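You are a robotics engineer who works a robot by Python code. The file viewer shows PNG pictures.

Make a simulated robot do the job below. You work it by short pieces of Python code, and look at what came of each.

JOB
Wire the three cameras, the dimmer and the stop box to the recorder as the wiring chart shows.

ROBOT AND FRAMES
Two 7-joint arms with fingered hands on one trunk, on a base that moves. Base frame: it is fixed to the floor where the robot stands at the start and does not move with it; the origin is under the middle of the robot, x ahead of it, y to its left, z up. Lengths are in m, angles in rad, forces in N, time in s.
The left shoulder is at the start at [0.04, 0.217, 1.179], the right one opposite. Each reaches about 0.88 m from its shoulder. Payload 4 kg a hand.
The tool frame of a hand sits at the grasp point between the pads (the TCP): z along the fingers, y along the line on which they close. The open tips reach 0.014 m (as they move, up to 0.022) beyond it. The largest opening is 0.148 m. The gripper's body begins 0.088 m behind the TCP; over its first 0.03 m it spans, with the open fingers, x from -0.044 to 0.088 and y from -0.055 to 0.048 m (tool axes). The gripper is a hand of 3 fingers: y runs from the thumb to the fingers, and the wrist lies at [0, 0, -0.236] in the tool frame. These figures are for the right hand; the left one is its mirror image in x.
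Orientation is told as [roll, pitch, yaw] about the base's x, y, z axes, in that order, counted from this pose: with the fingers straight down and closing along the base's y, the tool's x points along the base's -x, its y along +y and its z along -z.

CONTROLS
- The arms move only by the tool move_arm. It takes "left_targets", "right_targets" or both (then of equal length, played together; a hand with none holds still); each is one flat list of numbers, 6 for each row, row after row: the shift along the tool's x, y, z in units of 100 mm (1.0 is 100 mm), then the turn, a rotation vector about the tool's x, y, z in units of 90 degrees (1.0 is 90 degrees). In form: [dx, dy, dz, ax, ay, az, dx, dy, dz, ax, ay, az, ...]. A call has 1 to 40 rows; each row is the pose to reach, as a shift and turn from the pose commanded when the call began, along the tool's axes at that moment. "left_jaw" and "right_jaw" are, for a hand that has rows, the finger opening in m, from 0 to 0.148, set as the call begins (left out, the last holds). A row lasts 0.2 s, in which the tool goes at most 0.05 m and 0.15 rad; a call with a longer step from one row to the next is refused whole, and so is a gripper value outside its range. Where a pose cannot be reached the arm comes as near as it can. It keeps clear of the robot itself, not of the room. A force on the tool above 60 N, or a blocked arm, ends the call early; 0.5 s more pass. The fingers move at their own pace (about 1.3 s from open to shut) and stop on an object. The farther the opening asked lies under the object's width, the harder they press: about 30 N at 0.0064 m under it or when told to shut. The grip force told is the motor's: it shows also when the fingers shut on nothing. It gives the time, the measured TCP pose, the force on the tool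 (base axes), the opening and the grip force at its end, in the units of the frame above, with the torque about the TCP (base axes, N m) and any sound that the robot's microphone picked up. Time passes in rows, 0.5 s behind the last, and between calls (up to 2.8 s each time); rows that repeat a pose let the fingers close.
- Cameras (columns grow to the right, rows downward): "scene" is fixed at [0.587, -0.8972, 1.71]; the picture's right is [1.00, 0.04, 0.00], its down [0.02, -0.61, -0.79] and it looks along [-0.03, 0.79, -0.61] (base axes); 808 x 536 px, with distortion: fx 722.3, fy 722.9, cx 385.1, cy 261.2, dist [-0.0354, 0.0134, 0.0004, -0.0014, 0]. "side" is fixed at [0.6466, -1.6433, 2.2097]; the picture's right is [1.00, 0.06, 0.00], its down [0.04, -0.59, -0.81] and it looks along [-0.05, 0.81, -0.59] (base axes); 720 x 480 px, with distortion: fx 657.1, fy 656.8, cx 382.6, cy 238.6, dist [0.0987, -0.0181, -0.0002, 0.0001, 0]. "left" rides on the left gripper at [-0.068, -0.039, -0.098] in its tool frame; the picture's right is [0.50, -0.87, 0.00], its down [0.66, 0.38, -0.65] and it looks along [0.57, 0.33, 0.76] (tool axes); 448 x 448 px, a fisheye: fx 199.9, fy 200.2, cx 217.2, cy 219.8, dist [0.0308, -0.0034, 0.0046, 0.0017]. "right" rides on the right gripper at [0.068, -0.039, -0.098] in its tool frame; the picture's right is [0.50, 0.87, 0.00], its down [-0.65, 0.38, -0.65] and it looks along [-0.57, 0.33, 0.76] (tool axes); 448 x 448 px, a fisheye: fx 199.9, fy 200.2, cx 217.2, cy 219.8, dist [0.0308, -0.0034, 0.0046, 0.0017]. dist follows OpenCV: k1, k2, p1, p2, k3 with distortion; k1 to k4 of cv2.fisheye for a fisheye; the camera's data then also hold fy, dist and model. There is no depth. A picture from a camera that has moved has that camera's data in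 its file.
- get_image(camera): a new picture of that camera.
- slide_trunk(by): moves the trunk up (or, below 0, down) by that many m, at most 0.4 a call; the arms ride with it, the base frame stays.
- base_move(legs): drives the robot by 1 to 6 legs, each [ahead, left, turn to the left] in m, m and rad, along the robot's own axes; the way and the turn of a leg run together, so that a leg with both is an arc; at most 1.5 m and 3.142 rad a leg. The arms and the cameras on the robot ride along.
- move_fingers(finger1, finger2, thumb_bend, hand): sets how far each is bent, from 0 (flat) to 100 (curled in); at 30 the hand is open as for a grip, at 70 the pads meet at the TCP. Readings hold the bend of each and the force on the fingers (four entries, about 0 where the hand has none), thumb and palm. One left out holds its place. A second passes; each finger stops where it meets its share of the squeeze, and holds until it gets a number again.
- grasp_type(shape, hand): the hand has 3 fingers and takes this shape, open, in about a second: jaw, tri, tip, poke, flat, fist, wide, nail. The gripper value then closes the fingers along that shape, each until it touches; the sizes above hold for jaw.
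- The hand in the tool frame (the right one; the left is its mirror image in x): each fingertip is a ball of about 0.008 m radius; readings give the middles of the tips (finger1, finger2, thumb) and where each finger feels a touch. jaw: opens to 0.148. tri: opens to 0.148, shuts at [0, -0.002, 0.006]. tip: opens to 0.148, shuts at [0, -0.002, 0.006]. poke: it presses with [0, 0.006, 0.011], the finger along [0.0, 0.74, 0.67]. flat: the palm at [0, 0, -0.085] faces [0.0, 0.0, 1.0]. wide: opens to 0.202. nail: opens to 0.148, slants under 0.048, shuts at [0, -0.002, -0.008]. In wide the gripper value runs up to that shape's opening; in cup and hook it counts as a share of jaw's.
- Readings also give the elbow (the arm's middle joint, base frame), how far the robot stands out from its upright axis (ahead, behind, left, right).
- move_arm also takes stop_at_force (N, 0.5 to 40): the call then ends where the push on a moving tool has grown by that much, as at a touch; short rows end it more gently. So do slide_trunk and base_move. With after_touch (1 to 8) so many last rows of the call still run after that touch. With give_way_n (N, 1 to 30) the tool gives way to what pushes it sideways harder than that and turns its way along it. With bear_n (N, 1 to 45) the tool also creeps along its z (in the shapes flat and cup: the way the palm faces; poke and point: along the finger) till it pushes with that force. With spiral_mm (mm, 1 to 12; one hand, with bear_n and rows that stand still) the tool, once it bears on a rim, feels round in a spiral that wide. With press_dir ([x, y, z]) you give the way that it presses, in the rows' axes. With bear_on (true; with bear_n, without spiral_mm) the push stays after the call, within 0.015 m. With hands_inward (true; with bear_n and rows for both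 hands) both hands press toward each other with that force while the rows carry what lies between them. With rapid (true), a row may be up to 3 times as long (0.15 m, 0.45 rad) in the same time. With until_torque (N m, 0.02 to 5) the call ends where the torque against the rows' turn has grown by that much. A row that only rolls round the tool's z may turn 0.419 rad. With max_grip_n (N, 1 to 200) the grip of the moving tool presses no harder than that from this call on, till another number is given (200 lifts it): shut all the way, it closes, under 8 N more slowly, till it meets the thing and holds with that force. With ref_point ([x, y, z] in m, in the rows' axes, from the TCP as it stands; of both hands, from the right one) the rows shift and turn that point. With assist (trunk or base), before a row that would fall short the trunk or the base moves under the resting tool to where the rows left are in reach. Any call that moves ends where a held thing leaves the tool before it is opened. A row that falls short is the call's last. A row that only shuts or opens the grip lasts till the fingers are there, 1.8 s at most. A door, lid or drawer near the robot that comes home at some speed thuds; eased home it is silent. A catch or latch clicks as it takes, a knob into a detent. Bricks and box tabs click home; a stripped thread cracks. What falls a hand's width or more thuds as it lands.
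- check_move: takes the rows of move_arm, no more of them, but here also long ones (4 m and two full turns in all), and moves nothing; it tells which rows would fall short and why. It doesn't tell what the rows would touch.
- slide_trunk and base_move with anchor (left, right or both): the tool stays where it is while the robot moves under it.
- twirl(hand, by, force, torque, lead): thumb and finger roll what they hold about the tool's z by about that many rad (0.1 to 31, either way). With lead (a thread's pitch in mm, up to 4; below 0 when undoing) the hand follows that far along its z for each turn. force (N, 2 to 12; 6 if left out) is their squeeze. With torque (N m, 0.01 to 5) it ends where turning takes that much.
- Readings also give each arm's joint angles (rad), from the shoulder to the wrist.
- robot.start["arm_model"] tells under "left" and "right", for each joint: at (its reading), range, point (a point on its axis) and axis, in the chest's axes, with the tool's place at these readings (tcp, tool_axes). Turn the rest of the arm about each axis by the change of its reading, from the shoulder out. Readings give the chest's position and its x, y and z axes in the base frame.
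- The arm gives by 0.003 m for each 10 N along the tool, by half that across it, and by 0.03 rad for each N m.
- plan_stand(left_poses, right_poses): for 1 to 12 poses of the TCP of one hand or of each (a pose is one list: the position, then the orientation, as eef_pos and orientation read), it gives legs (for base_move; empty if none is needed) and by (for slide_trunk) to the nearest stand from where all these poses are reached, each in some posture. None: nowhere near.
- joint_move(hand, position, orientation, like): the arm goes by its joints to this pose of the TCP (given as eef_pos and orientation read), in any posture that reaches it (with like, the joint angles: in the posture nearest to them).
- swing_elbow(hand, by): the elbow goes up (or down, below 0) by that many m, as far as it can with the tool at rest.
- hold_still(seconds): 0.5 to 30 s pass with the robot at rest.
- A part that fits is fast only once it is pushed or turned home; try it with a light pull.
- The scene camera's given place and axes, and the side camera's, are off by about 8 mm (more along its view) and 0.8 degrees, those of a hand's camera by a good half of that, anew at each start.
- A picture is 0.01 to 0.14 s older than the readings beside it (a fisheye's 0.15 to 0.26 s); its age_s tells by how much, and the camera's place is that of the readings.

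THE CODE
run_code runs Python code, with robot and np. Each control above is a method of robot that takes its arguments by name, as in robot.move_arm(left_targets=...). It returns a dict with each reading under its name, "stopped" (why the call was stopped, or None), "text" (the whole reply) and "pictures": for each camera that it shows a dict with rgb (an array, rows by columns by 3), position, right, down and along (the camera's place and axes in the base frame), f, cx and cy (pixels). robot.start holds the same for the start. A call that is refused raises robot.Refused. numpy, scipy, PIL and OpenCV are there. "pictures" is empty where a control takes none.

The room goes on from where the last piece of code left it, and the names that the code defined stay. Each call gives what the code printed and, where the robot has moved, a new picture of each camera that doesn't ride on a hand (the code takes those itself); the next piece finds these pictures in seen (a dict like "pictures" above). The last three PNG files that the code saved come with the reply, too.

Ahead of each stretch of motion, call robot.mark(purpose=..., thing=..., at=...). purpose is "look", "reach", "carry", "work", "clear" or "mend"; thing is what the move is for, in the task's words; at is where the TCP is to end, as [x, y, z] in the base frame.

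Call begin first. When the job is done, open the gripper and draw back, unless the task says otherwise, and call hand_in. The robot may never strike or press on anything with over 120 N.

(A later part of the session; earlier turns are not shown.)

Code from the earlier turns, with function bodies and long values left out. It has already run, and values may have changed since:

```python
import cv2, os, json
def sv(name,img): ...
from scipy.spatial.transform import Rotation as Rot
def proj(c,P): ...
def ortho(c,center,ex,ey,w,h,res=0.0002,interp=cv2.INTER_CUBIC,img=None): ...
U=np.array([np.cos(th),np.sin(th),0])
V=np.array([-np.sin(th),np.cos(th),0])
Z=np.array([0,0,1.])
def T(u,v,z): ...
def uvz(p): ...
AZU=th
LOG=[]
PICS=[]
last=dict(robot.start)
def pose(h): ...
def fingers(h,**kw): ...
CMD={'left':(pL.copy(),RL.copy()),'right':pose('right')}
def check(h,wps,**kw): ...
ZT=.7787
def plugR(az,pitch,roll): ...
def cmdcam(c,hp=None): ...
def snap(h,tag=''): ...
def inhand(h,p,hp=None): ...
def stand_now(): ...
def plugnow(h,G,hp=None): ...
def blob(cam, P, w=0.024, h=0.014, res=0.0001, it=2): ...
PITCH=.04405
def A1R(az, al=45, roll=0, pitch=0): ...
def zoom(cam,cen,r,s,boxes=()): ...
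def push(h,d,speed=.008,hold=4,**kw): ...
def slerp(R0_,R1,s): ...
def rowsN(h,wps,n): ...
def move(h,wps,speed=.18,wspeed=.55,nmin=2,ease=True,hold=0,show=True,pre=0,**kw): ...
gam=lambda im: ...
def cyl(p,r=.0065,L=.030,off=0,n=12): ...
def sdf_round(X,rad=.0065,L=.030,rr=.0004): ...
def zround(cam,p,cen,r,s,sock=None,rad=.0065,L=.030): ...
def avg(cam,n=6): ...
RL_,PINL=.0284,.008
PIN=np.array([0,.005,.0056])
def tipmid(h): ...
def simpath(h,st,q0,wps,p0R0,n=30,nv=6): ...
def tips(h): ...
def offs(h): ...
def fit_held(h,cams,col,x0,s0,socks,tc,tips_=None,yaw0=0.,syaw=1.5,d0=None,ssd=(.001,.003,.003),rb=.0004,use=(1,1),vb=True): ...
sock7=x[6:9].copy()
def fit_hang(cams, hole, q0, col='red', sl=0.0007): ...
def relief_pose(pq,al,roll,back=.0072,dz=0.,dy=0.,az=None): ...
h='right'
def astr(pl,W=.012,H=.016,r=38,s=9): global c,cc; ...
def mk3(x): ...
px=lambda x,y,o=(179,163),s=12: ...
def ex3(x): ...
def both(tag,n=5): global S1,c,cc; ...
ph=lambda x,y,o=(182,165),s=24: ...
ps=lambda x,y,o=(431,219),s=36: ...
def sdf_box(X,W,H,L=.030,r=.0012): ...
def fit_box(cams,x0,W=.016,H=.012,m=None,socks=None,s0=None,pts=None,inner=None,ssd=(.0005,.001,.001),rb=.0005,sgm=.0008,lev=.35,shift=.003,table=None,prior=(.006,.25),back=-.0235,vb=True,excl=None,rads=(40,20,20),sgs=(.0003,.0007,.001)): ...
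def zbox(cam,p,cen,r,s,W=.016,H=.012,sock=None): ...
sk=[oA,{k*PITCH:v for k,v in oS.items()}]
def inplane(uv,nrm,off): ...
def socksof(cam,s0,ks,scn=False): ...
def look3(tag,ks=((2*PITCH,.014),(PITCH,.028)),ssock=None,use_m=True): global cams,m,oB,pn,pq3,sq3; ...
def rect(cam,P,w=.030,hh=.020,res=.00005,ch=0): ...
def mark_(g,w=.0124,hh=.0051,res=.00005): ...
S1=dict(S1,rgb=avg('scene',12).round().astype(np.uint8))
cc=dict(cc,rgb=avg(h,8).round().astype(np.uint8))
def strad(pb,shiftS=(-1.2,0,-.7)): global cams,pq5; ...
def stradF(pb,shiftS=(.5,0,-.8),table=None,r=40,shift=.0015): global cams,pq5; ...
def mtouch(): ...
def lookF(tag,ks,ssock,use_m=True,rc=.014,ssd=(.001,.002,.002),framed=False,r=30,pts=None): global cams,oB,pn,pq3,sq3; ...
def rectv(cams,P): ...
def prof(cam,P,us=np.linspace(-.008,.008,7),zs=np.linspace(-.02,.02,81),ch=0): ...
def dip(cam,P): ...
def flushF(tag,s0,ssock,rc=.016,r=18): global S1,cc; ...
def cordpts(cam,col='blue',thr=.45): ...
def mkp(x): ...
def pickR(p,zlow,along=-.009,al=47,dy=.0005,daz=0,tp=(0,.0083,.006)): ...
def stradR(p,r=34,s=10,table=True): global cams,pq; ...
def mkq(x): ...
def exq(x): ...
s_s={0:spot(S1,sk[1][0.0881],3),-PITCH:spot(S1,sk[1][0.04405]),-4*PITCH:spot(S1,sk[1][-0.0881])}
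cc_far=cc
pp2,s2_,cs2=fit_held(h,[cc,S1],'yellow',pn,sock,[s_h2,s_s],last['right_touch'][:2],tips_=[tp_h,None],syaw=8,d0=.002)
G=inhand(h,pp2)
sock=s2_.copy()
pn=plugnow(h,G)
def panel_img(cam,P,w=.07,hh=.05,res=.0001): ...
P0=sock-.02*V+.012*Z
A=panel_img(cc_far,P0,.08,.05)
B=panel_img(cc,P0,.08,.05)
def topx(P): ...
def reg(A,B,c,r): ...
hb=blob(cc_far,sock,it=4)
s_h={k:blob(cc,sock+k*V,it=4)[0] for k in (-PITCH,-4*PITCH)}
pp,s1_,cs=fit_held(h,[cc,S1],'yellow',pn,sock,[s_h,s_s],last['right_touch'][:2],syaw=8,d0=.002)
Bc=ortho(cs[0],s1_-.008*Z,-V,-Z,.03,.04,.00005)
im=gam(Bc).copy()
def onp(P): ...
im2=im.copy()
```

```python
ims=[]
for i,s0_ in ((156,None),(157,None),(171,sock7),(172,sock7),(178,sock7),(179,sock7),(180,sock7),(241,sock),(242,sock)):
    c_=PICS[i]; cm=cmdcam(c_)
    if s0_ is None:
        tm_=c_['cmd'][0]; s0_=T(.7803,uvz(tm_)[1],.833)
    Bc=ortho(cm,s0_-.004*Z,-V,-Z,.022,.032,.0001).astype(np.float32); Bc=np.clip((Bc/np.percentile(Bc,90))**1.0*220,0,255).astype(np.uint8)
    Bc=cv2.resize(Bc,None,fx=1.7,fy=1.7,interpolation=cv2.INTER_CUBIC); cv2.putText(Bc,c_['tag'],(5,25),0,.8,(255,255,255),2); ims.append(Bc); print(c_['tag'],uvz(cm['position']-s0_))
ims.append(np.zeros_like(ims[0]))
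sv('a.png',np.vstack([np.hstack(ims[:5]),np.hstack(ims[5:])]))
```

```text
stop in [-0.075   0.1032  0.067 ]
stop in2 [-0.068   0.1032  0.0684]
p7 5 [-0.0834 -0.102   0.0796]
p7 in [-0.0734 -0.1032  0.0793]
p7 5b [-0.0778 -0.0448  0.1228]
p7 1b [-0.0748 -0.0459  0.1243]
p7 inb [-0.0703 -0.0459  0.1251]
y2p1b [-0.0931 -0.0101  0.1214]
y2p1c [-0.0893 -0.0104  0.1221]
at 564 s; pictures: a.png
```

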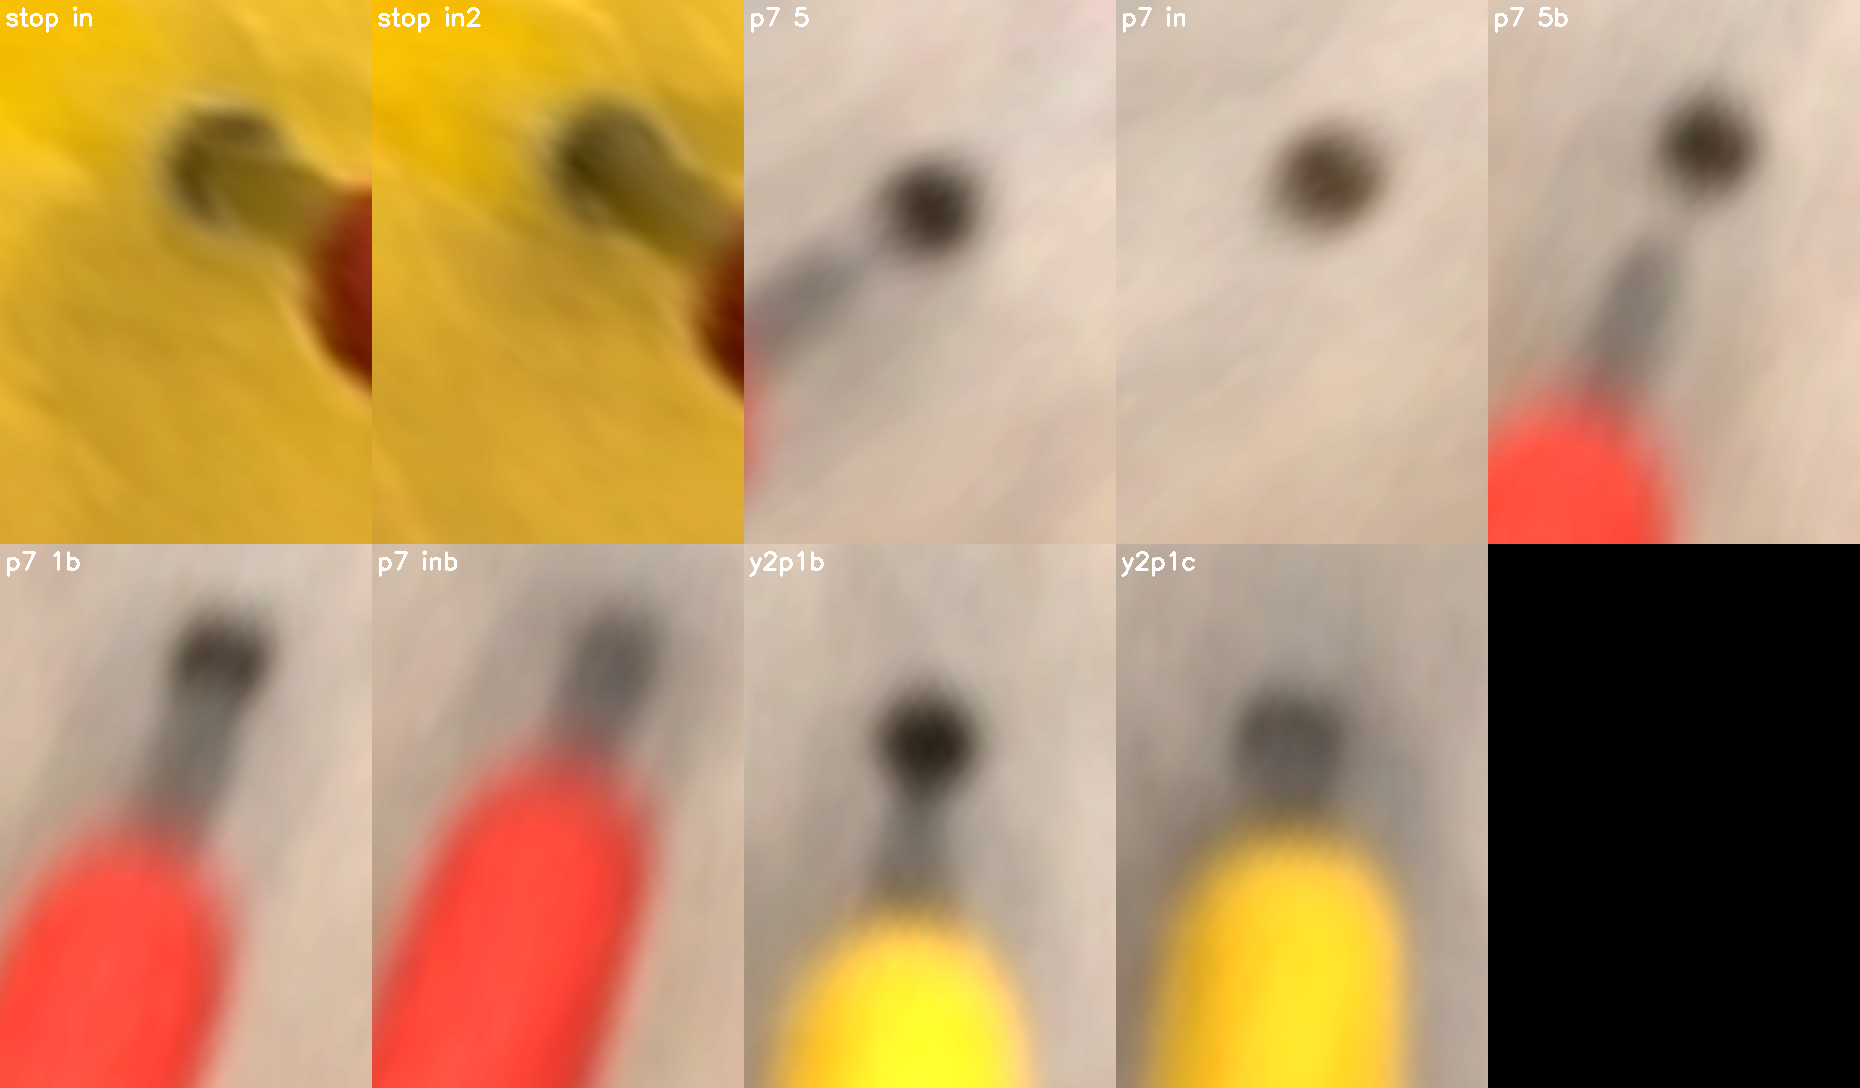

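```python
r=push(h,[1.5,.1,.4],speed=.006,hold=4); tipmid(h); offs(h)
both('y2p1d',8)
def rview(c_,s0_):
    Bc=ortho(c_,s0_-.004*Z,-V,-Z,.022,.032,.0001).astype(np.float32); Bc=np.clip((Bc/np.percentile(Bc,90))*220,0,255).astype(np.uint8); return cv2.resize(Bc,None,fx=2.5,fy=2.5,interpolation=cv2.INTER_CUBIC)
sv('a.png',np.hstack([rview(cmdcam(PICS[242]),sock),rview(cc,sock),gam(zoom(S1,sock-.008*U,10,40))]))
```

```text
t 565.5 right uvz [0.7483 0.0917 0.8452] F [ 0.4 -0.6 -0.2] w 0.1004 gf 3.8 q [ 0.79  0.29 -0.98  1.52  0.4  -1.84 -1.78]
  rows 6 err mm [-0.1  1.6  2. ] rot [-0.005  0.     0.004]
bend [67.0, 70.0, 19.0] rho [0.012  0.0107 0.1101] z [ 0.0072  0.0061 -0.0111] ff [4.2, 3.7, 0.1, 0.0, 0.1, 0.0] sep 20.2 touch [[0.0084, 0.0072, 0.0152], [-0.0033, 0.0097, 0.0138], None]
torque [-0.005  0.013 -0.03 ] [[0.0118, 0.0024, 0.0072], [-0.0077, 0.0074, 0.0061], [0.0, -0.1101, -0.0111]]
tipmid [0.7501 0.0862 0.8389] rel sock [-29.7   3.5   6. ] meanF [-1.5 -0.3 -0.1]
tips [[11.8, 2.4, 7.2], [-7.7, 7.4, 6.1]] touch-centre [0.5 3.5 7.8] below axis 8.0 F [ 0.4 -0.6 -0.2]
crop origin 436 200 scale 40 size 800
at 566 s; pictures: scene, side, a.png
```

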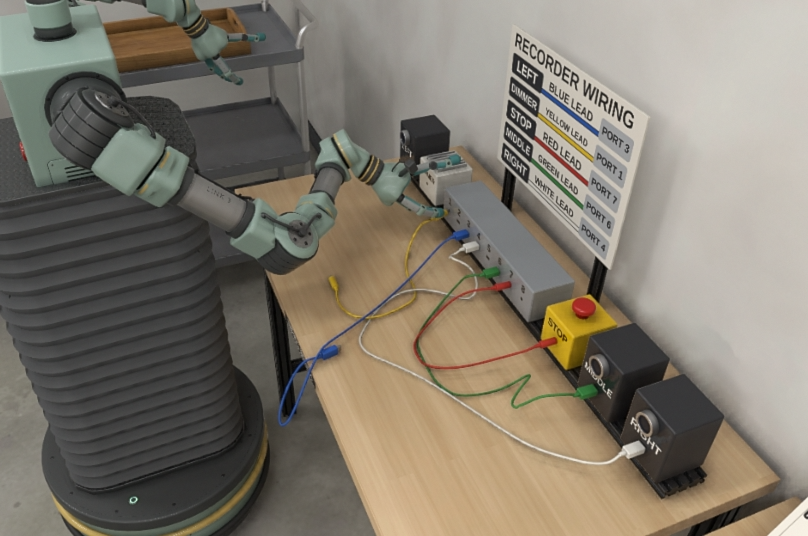

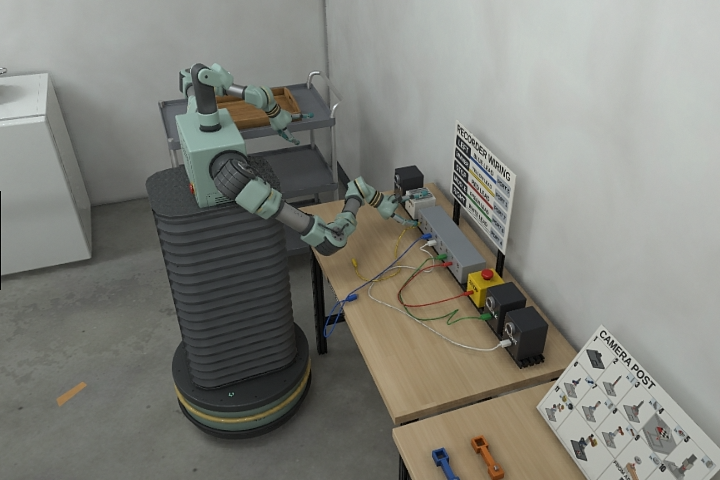

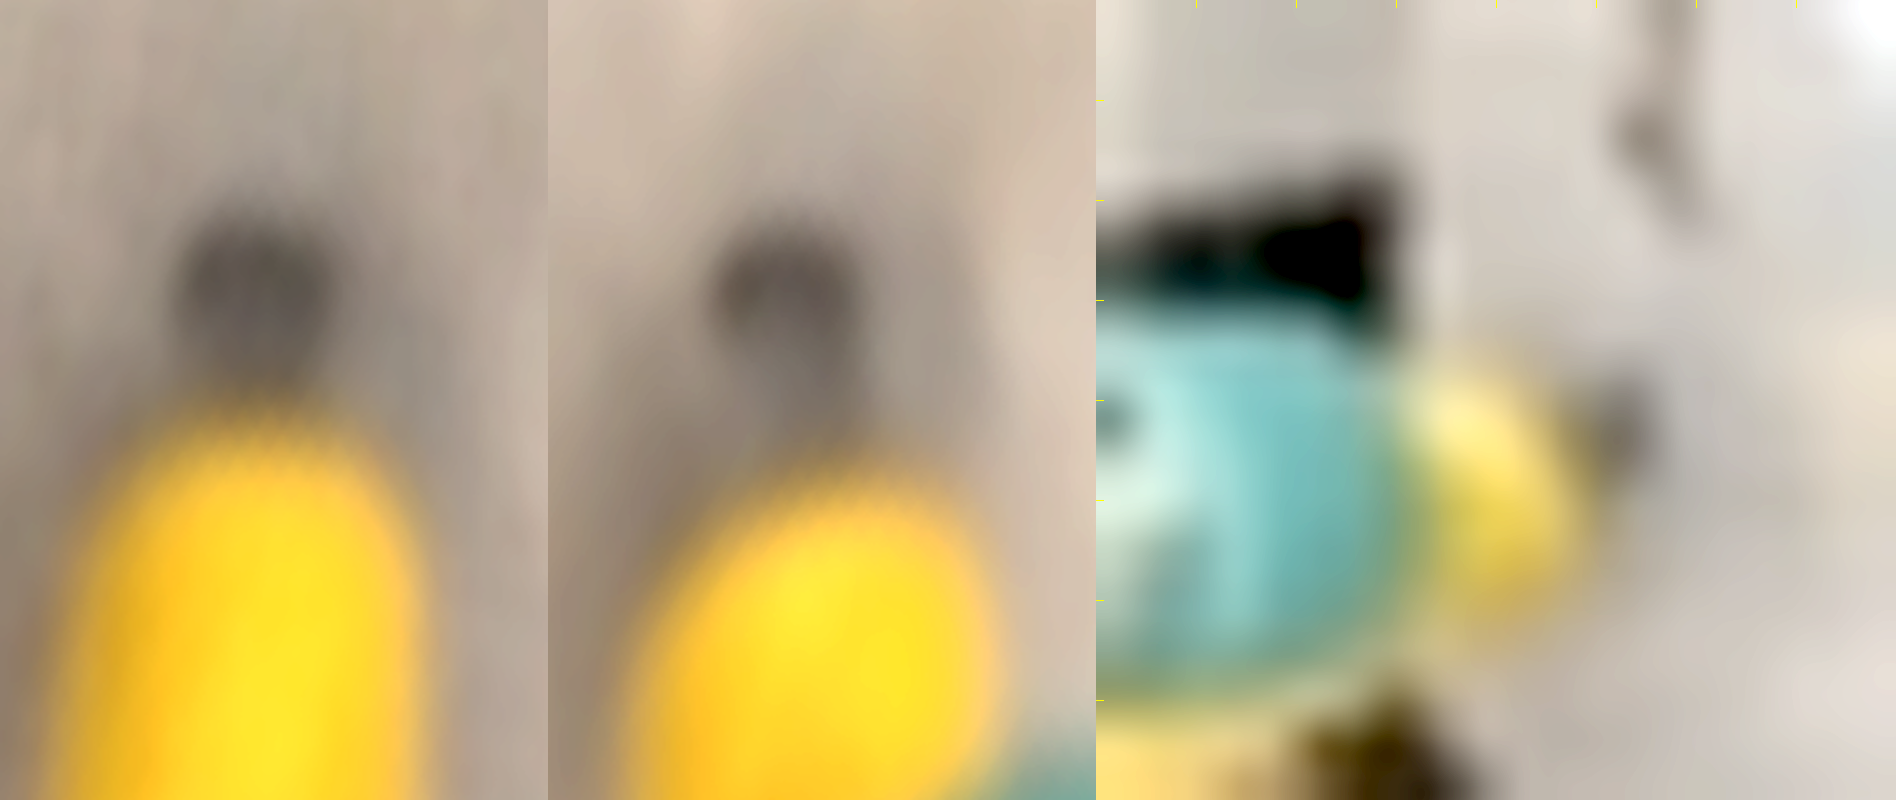

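```python
both('y2p1e',8)
sv('a.png',np.hstack([gam(zoom(cc,sock-.025*U,50,9)),gam(zoom(S1,sock-.025*U,25,18))]))
cl=cmdcam(snap('left'),hp=pose('left')); cl=dict(cl,rgb=avg('left',8).round().astype(np.uint8)); sv('b.png',gam(zoom(cl,sock-.025*U,22,20)))
```

```text
crop origin 176 156 scale 9 size 900 
crop origin 414 187 scale 18 size 900 
crop origin 276 276 scale 20 size 880
at 566 s; pictures: a.png, b.png
```

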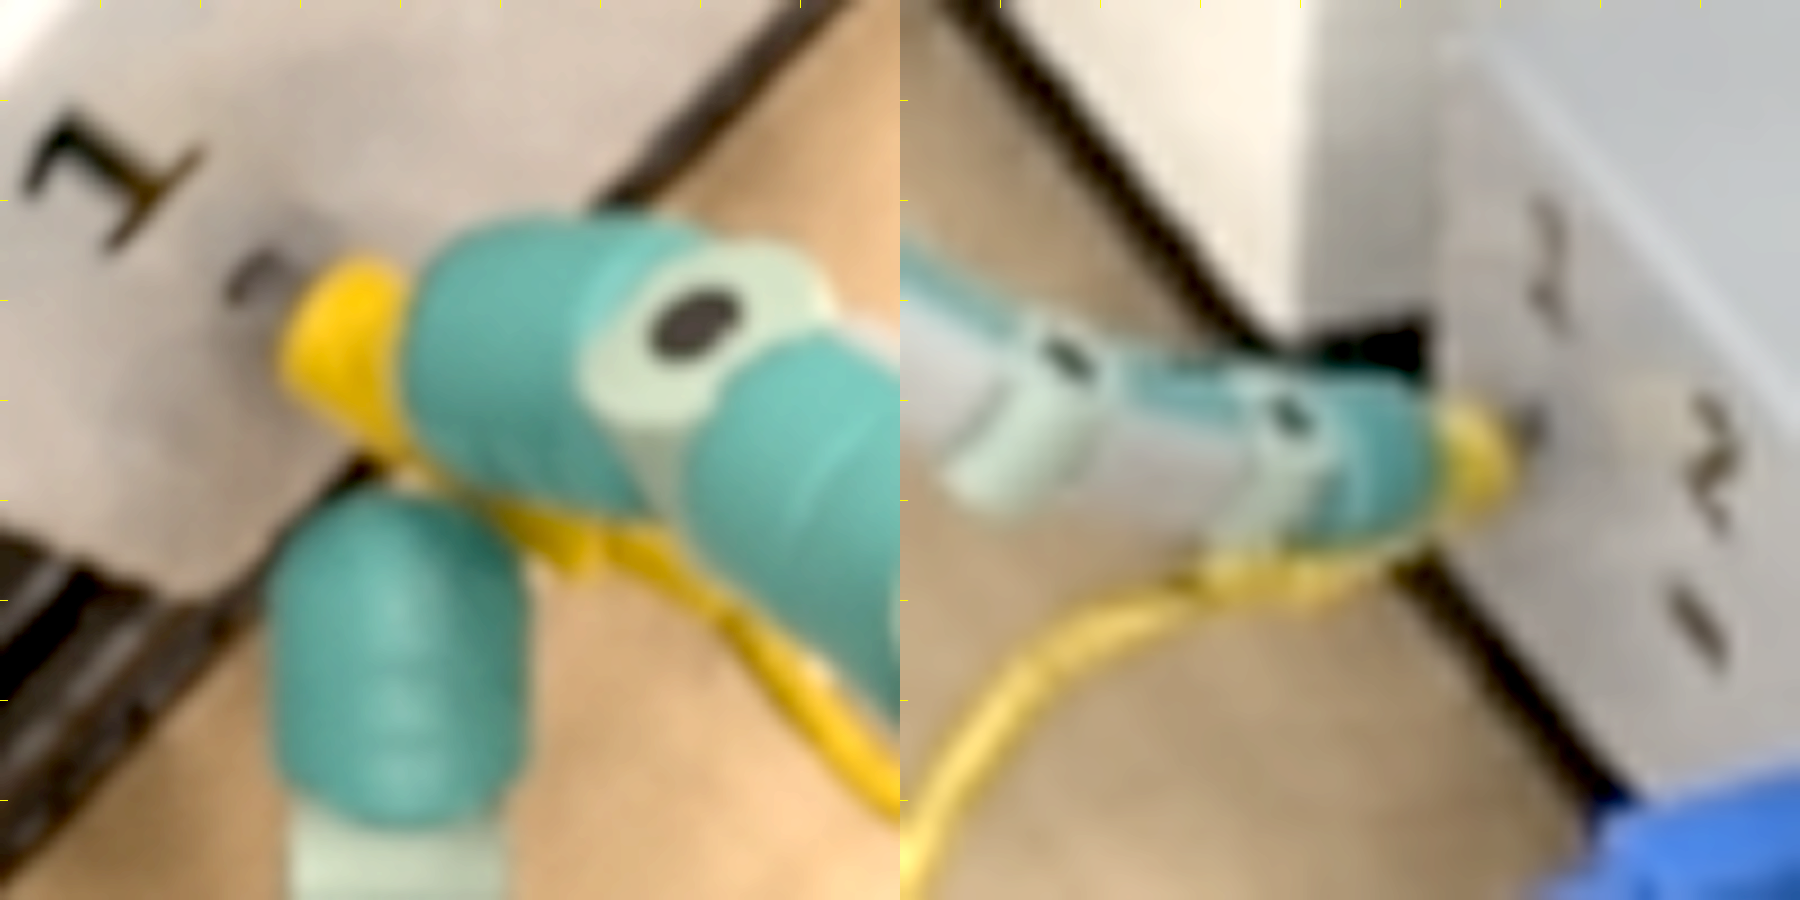

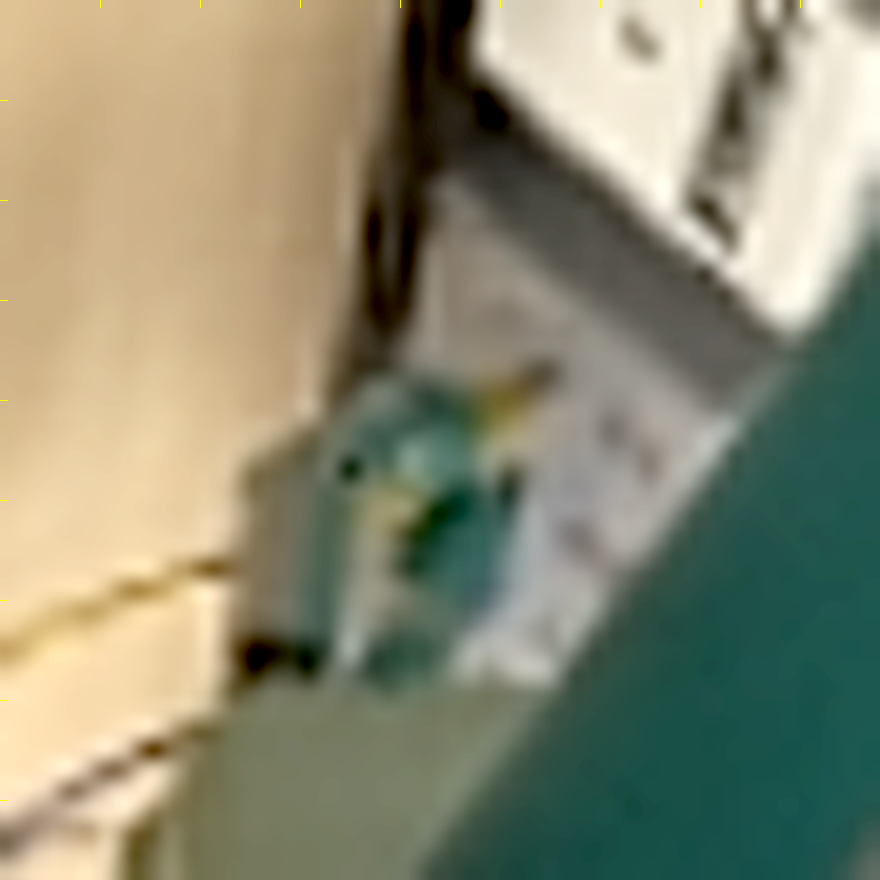

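```python
sock=s1_.copy()
hole_h=proj(cc,blob(cc,sock-PITCH*V,it=4)[1]+PITCH*V)[0]; print(hole_h,proj(cc,sock)[0])
qh,ph,cs=fit_hang([cc,S1],[hole_h,sk[1][0.0881]],[.001,AZU+.3,.25,0,0],col='yellow')
sv('a.png',np.hstack([zround(cs[0],ph,sock-.02*U,45,10,sock,rad=.0063,L=RL_),zround(cs[1],ph,sock-.02*U,18,25,sock,rad=.0063,L=RL_)]))
```

```text
[204.3364 186.3145] [204.4171 185.9885]
depth 0.4 az 10.1 pitch 11.7 [-0.   0.1] rms 0.30 [98, 32] sd 0.4 [0.7 1.5] cam shift [ 0.1 -0.2  0.1]
crop origin 176 158 scale 10 size 900 
crop origin 422 194 scale 25 size 900
at 566 s; pictures: a.png
```

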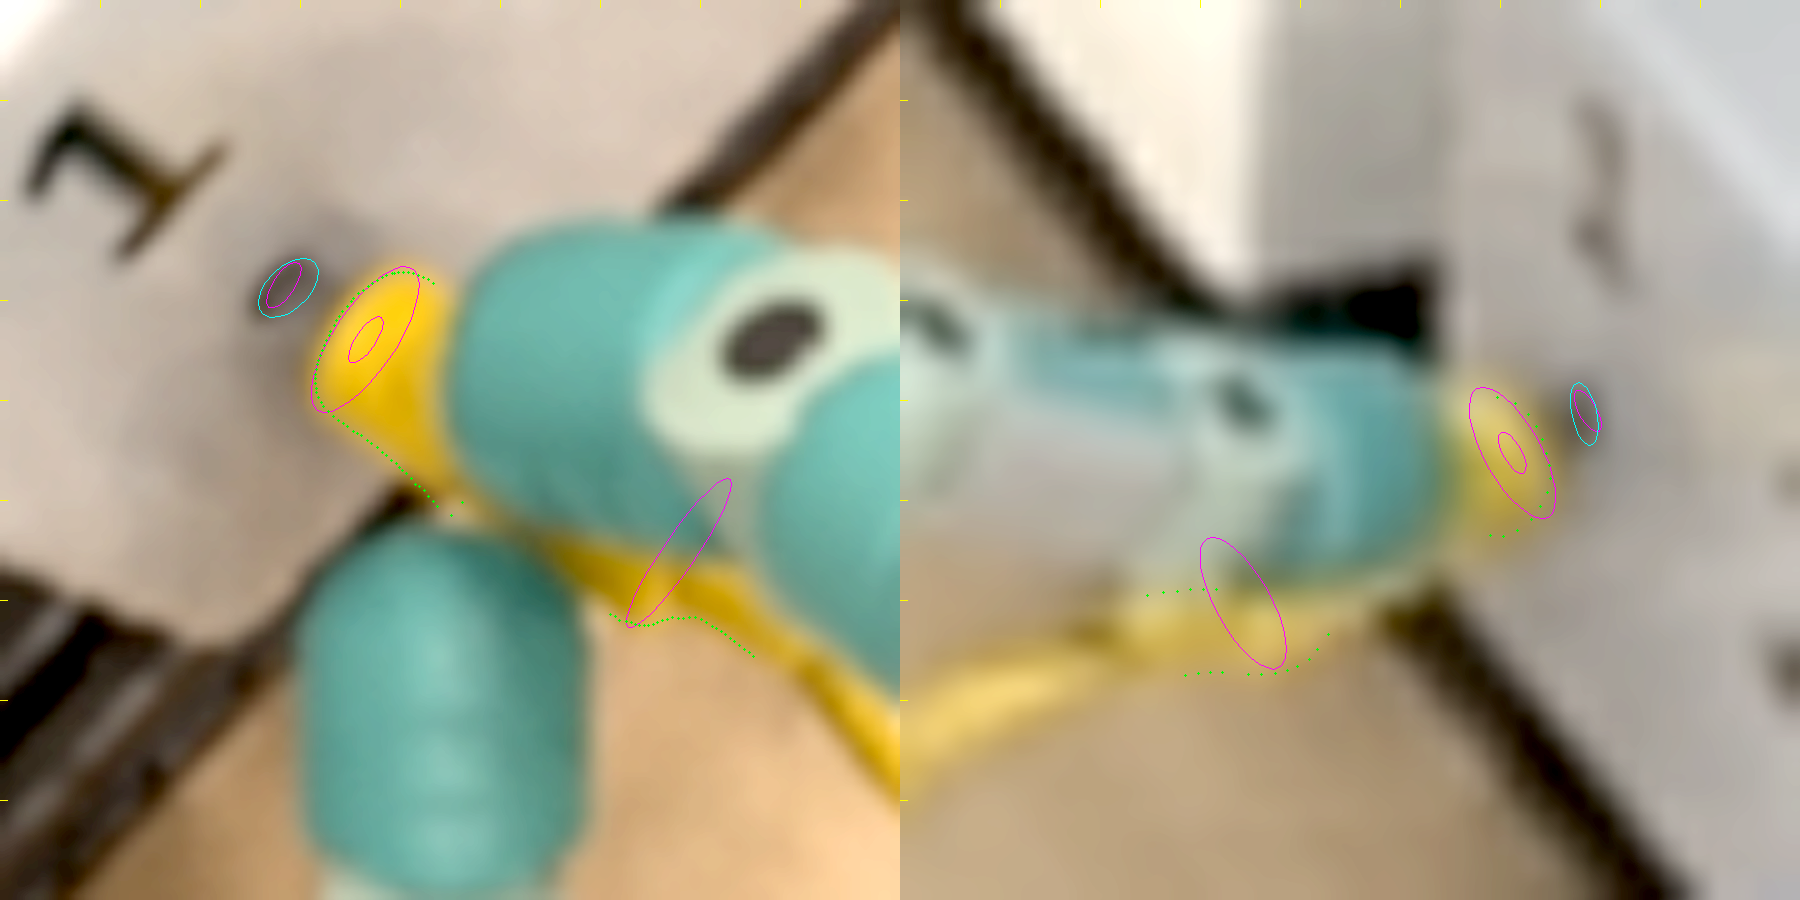

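```python
r=robot.get_image(camera='right'); print(r.keys()); print(r['text'][:1500])
for i in (199,200,201,202,203,204): print(i,LOG[i]['right_fingertips'],LOG[i].get('right_touch'))
```

```text
dict_keys(['stopped', 'text', 'taken', 'pictures'])
taken
199 [[0.0047, 0.0063, 0.0055], [-0.01, 0.0048, 0.0064], [-0.0002, -0.1185, -0.0185]] None
200 [[0.0182, 0.0099, 0.0062], [-0.0184, 0.0107, 0.0055], [-0.0002, -0.1185, -0.0185]] None
201 [[0.0182, 0.0099, 0.0062], [-0.0184, 0.0107, 0.0055], [-0.0002, -0.1185, -0.0185]] None
202 [[0.0182, 0.0099, 0.0062], [-0.0184, 0.0107, 0.0055], [-0.0002, -0.1185, -0.0185]] None
203 [[0.0088, 0.0036, 0.006], [-0.009, 0.0043, 0.0055], [-0.0002, -0.1185, -0.0185]] [[0.0037, 0.0001, 0.0066], [-0.0037, 0.0021, 0.0063], None]
204 [[0.0091, 0.0049, 0.0053], [-0.0093, 0.0044, 0.0063], [-0.0002, -0.1184, -0.019]] [[0.0043, 0.0014, 0.007], [-0.0028, 0.0026, 0.007], None]
at 566 s; pictures: none, as the robot has not moved
```

```python
def drawtips(cam,im,o,s,tp,hp=None):
    pt,Rt=hp or CMD[h]
    for t in tp[:2]:
        P=pt+Rt@np.array(t); d=P-cam['position']; d/=np.linalg.norm(d); a=np.cross(d,Z); a/=np.linalg.norm(a); b=np.cross(d,a)
        q=proj(cam,[P+.008*(np.cos(k)*a+np.sin(k)*b) for k in np.linspace(0,6.283,30)]); cv2.polylines(im,[((q-o+.5)*s).astype(np.int32)],True,(255,0,0),1)
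    return im
o=np.array([180,160]); s=9
def crop(c_): return gam(cv2.resize(c_['rgb'][160:260,180:280],None,fx=9,fy=9,interpolation=cv2.INTER_CUBIC)).copy()
sv('a.png',np.hstack([drawtips(cmdcam(PICS[242]),crop(PICS[242]),o,9,PICS[242]['tips'],PICS[242]['cmd']),drawtips(cc,crop(cc),o,9,last['right_fingertips'])]))
```

```text
at 566 s; pictures: a.png
```

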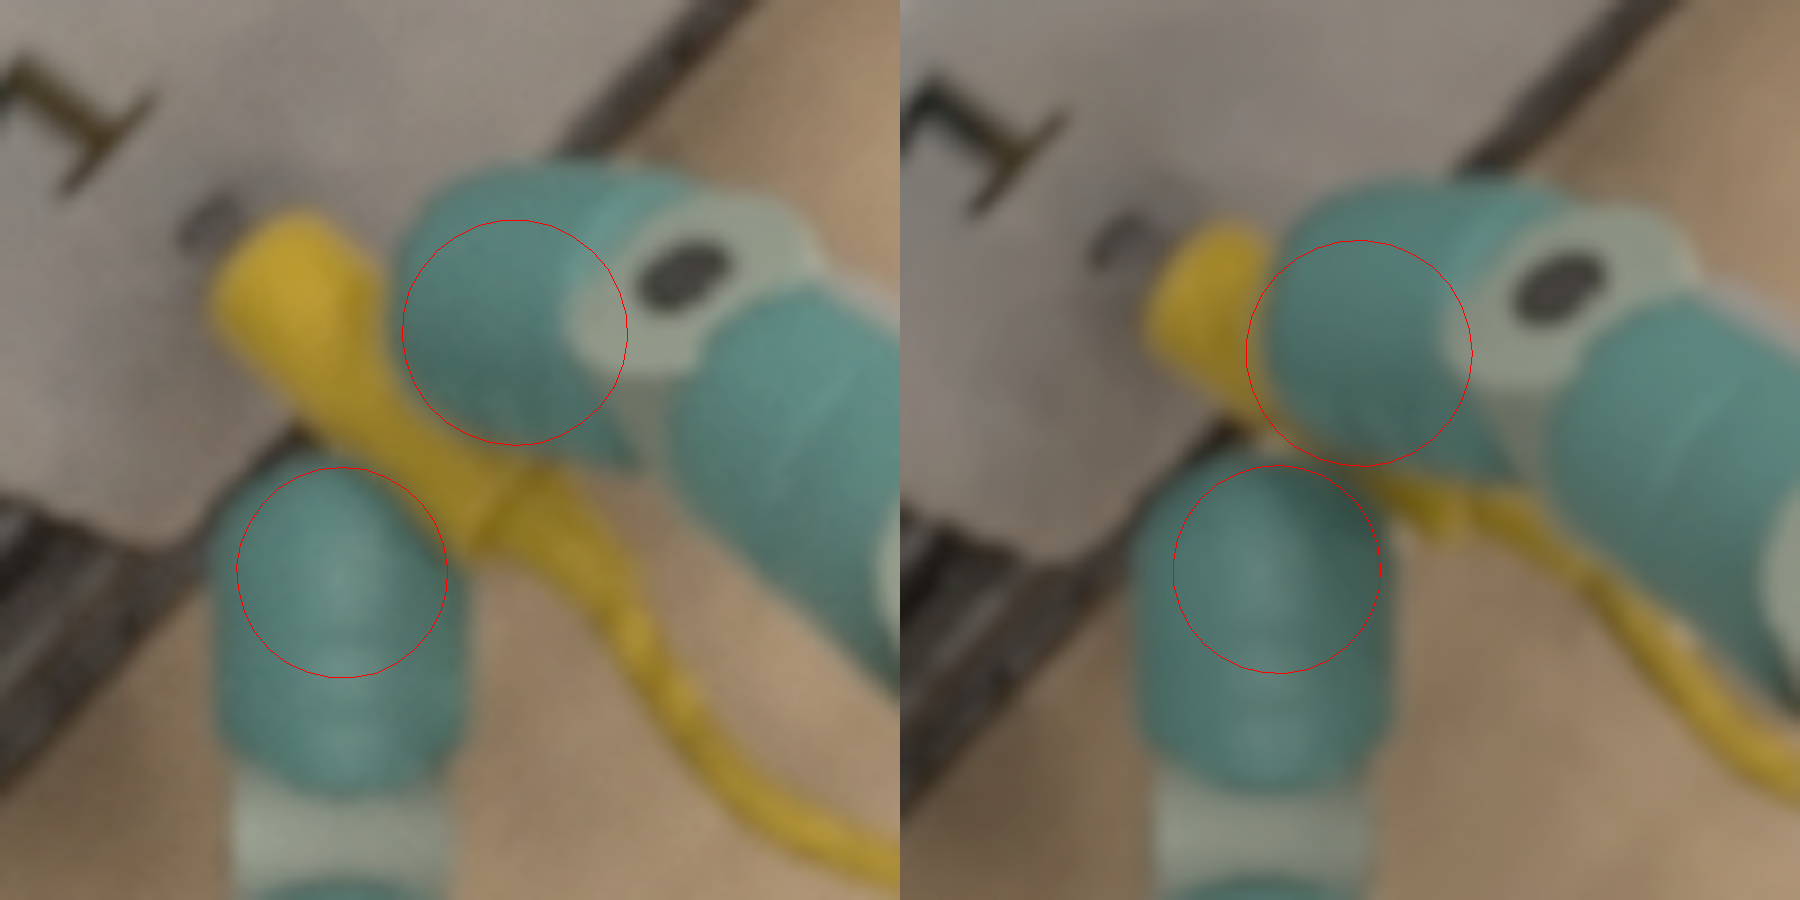

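```python
robot.mark(purpose='mend',thing='yellow plug hanging in port 1: regrip at its strain relief',at=[float(a) for a in CMD[h][0]-.012*U-.01*Z])
r=fingers(h,finger1=63,finger2=63)
both('y2p1f',8)
hole_h=proj(cc,blob(cc,sock-PITCH*V,it=4)[1]+PITCH*V)[0]; print(hole_h,proj(cc,sock)[0])
qh,ph,cs=fit_hang([cc,S1],[hole_h,sk[1][0.0881]],qh,col='yellow')
sv('a.png',np.hstack([zround(cs[0],ph,sock-.025*U,50,9,sock,rad=.0063,L=RL_),zround(cs[1],ph,sock-.025*U,18,25,sock,rad=.0063,L=RL_)]))
```

```text
bend [63.0, 63.0, 19.0] rho [0.0201 0.0214 0.1101] z [ 0.0062  0.0058 -0.0111] ff [0.1, 0.0, 0.0, 0.0, 0.0, 0.0] sep 35.2 touch None
[204.8099 185.8414] [204.4171 185.9885]
depth -1.2 az 12.8 pitch 32.0 [ 0.1 -0.2] rms 0.29 [138, 39] sd 0.4 [0.7 1.5] cam shift [0.1 0.3 0.1]
crop origin 175 157 scale 9 size 900 
crop origin 420 194 scale 25 size 900
at 567 s; pictures: scene, side, a.png
```

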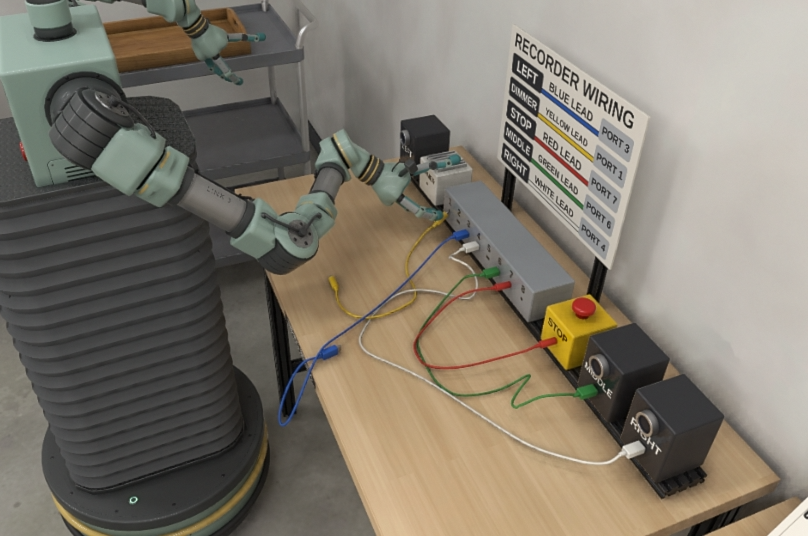

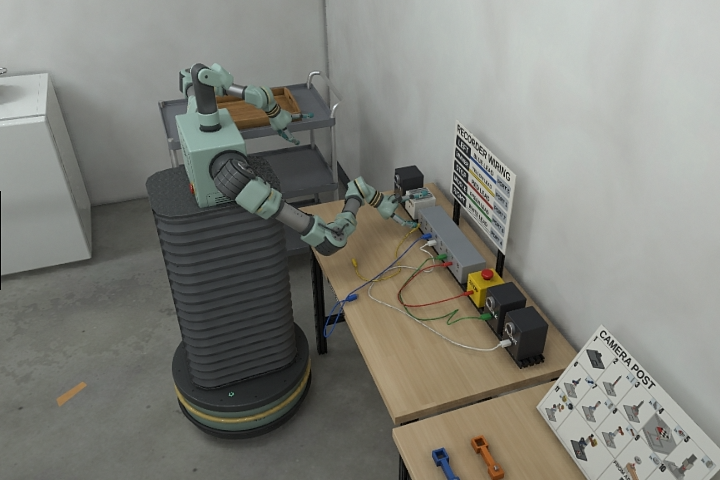

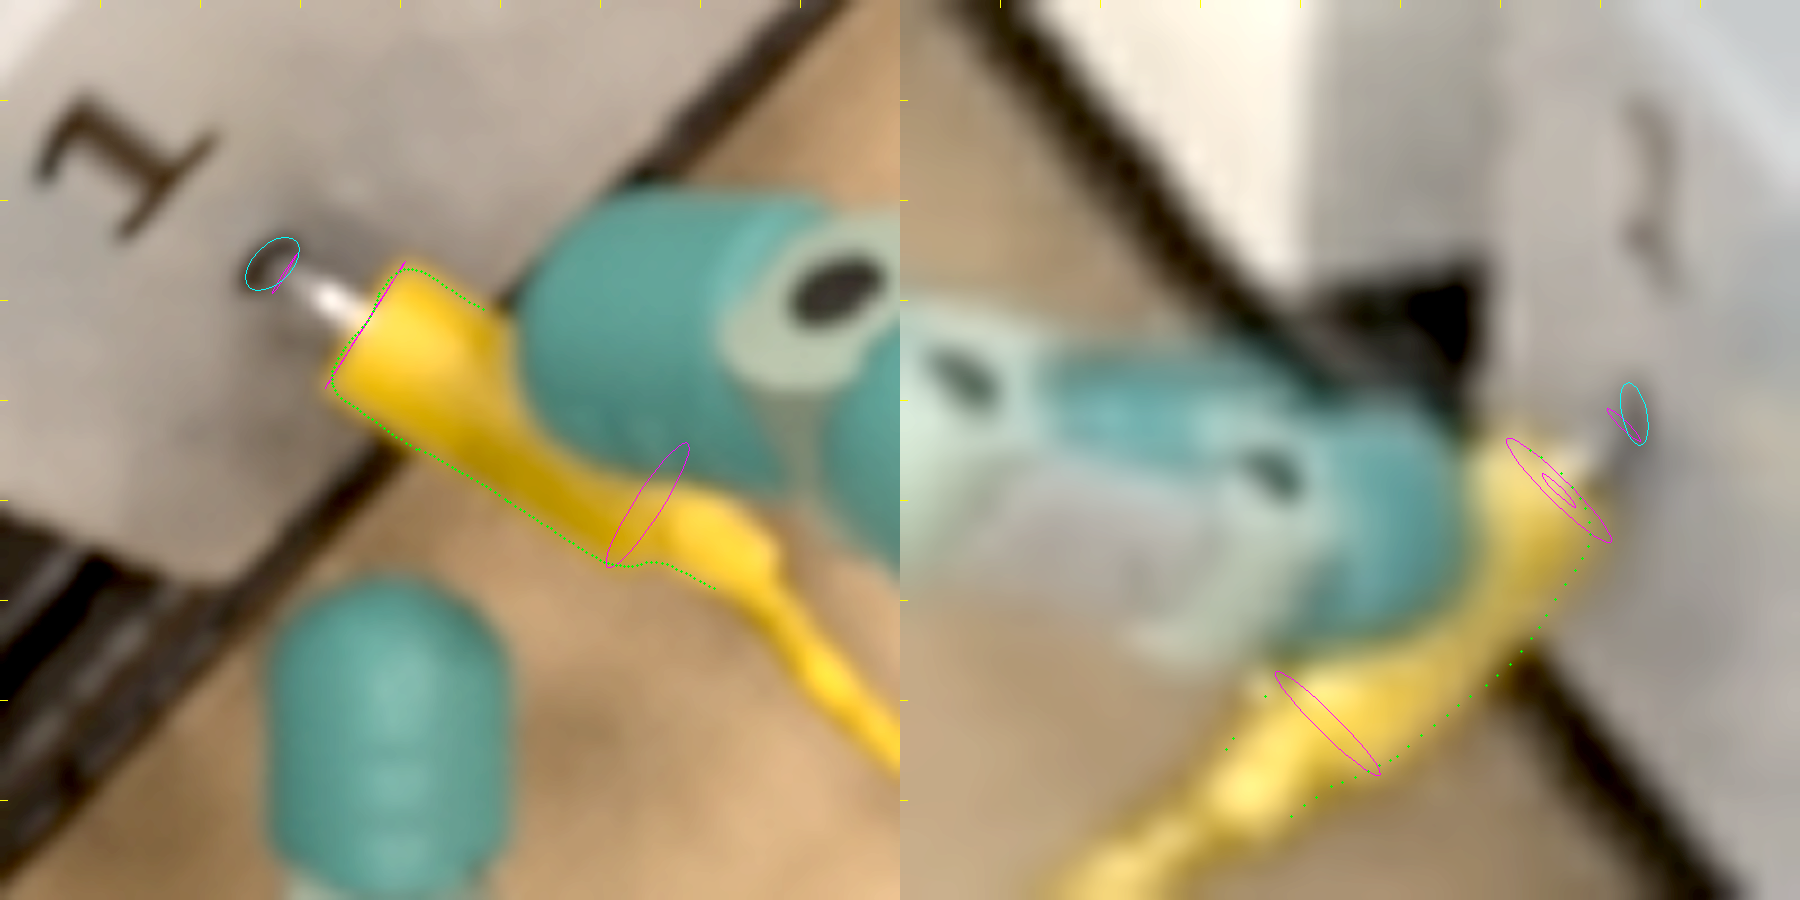

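```python
pt,Rt=CMD[h]; ax=plugR(*ph[3:])[:,0]; print('pinch axis',uvz(Rt[:,0]),'plug axis',uvz(ax),'dot',Rt[:,0]@ax,'PIN',PIN)
print('z tool',uvz(Rt[:,2]))
e=Rot.from_matrix(A1R(0,56,0).T@Rt); 
rel=ph[:3]-ax*(RL_/2+.0072); print('relief pt',uvz(rel),'tips now',[uvz(pt+Rt@np.array(t)) for t in last['right_fingertips'][:2]])
for i in (181,182,184,185,186,187):
    c_=PICS[i]; print(c_['tag'],uvz(c_['cmd'][0]-sock7)*1e3,uvz(c_['cmd'][1][:,0]),uvz(c_['cmd'][1][:,2]))
```

```text
pinch axis [-0.1115 -0.8991  0.4233] plug axis [0.8271 0.1874 0.53  ] dot -0.036429376506179105 PIN [0.     0.005  0.0056]
z tool [ 0.7676 -0.3484 -0.5379]
relief pt [0.7429 0.0753 0.8085] tips now [array([0.7446, 0.0698, 0.8394]), array([0.7477, 0.1013, 0.8241])]
p7 inc [-27.525    2.8397  15.984 ] [ 0.0088 -0.9776  0.2104] [ 0.7297 -0.1376 -0.6698]
p7 re [-39.4193  -1.2459 -13.6724] [ 0.0153 -0.9985  0.0523] [ 0.9065 -0.0082 -0.422 ]
p7 re2 [-43.3818  -5.0571  -8.4271] [ 0.1199 -0.9914  0.0523] [ 0.9095  0.0886 -0.4062]
p7 re3 [-43.3818  -5.0571  -8.4271] [ 0.1199 -0.9914  0.0523] [ 0.9095  0.0886 -0.4062]
p7 line [-43.2369   0.4567   6.7214] [ 0.0152 -0.9986  0.0501] [ 0.7339 -0.0229 -0.6789]
p7 p1 [-35.2369   0.4567   9.9214] [ 0.0152 -0.9986  0.0501] [ 0.7339 -0.0229 -0.6789]
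at 567 s; pictures: none, as the robot has not moved
```

```python
def clear_path(wps,pq,tp=None,n=40):
    tp=np.array(last[h+'_fingertips'])[:2] if tp is None else tp
    X,_=rowsN(h,wps,n); p0_,R0_=CMD[h]; Rp=plugR(*pq[3:6]); out=[]
    for x in np.r_[np.zeros((1,6)),X]:
        p=p0_+R0_@x[:3]/10; R=R0_@Rot.from_rotvec(x[3:]*np.pi/2).as_matrix()
        d=[]
        for t,sx in zip(tp,(1,-1)):
            pts=np.array([t,t+np.array([sx*.009,.005,-.006]),t+np.array([sx*.018,.010,-.014])]); W=p+pts@R.T
            d.append((sdf_round((W-pq[:3])@Rp,.0063,RL_)-.0095).min())
        out.append(d+[(p+R@np.array([s_*.045,.027,-.04]))[2]-.012-ZT for s_ in(1,-1)])
    return np.array(out)*1e3
pR,RR=relief_pose(ph,65,-5,az=np.degrees(ph[3]-AZU)-3); print(uvz(pR),RR[:,0]@ax)
mid=(pR+T(-.006,-.001,.017),slerp(Rt,RR,.8))
o=clear_path([mid,(pR,RR)],ph); print(o[::3].round(1))
print(check(h,[mid,(pR,RR)],speed=.03,wspeed=.3)[:200]); simpath(h,stand_now(),last[h+'_joint angles'],[mid,(pR,RR)],CMD[h])
```

```text
[0.7399 0.0754 0.8154] 0.001974861452234046
[[10.8  9.7 73.4 35.3]
 [11.5  8.8 72.6 35.9]
 [12.2  7.7 71.4 36.6]
 [12.9  6.8 69.6 37. ]
 [13.3  6.1 67.2 37. ]
 [13.3  5.5 64.1 36.6]
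 [13.   5.2 60.4 35.8]
 [12.3  5.  56.3 34.6]
 [11.7  5.3 52.  33.1]
 [11.3  6.  47.6 31.4]
 [11.2  7.2 43.4 29.7]
 [ 9.4  6.5 37.3 25.8]
 [ 6.4  5.2 29.5 19.8]
 [ 5.2  5.9 22.8 14.6]]
every row is in reach
right fingertips at the last pose, as now bent (base frame): [[0.66, 0.35, 0.807], [0.64, 0.38, 0.803], [0.674, 0.393, 0.921]]
  end [ 0.7   0.63 -1.09  1.66  0.13 -0.99 -1.75] sign [-1 -1 -1 -1 -1 -1] step 0.02 min|q6| [0.99 0.95 1.03 0.97 0.96 1.01] margin [0.7 0.7 0.7 0.7 0.7 0.7] err 0.0000 T 1.0
at 567 s; pictures: scene, side
```

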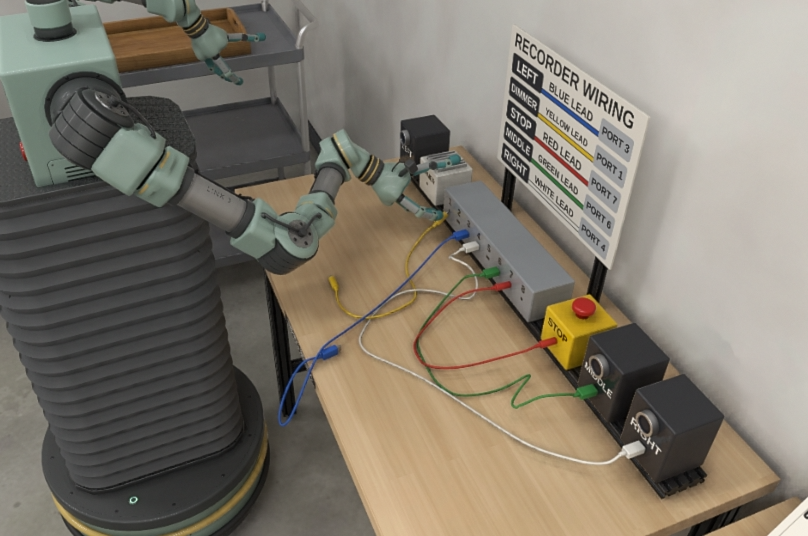

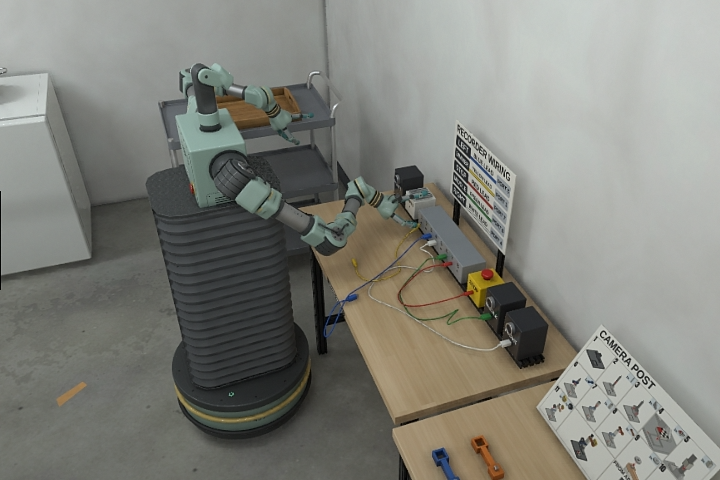

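```python
pR2=pR+T(0,.001,0); mid2=(mid[0]+T(0,.001,0),mid[1])
robot.mark(purpose='reach',thing='strain relief of the yellow plug at port 1',at=[float(a) for a in pR2])
r=move(h,[mid2,(pR2,RR)],speed=.035,wspeed=.35,hold=1); tips(h)
both('y2p1g',8)
b2_=blob(cc,sock-PITCH*V,it=4); print((uvz(b2_[1]+PITCH*V-sock)*1e3).round(1))
hole_h=proj(cc,b2_[1]+PITCH*V)[0]
qh,ph,cs=fit_hang([cc,S1],[hole_h,sk[1][0.0881]],qh,col='yellow')
sv('a.png',np.hstack([zround(cs[0],ph,sock-.025*U-.015*Z,50,9,sock,rad=.0063,L=RL_),zround(cs[1],ph,sock-.025*U-.015*Z,18,25,sock,rad=.0063,L=RL_)]))
```

```text
t 568.9 right uvz [0.7402 0.0754 0.8157] F [0.3 0.3 0.1] w 0.1081 gf 0.0 q [ 0.68  0.62 -1.06  1.66  0.14 -0.99 -1.78]
  rows 10 err mm [ 0.4 -1.   0.3] rot [-0.002  0.005 -0.001]
bend [63.0, 63.0, 19.0] rho [0.0211 0.0214 0.1101] z [ 0.0059  0.0058 -0.0111] ff [0.1, 0.0, 0.1, 0.0, 0.1, 0.0] sep 36.9 touch None
[0.  2.  0.8]
depth -2.7 az 16.9 pitch 25.3 [0.  0.1] rms 0.18 [223, 63] sd 0.5 [1.1 2. ] cam shift [ 0.5 -1.5 -1.1]
crop origin 151 155 scale 9 size 900 
crop origin 420 200 scale 25 size 900
at 569 s; pictures: scene, side, a.png
```

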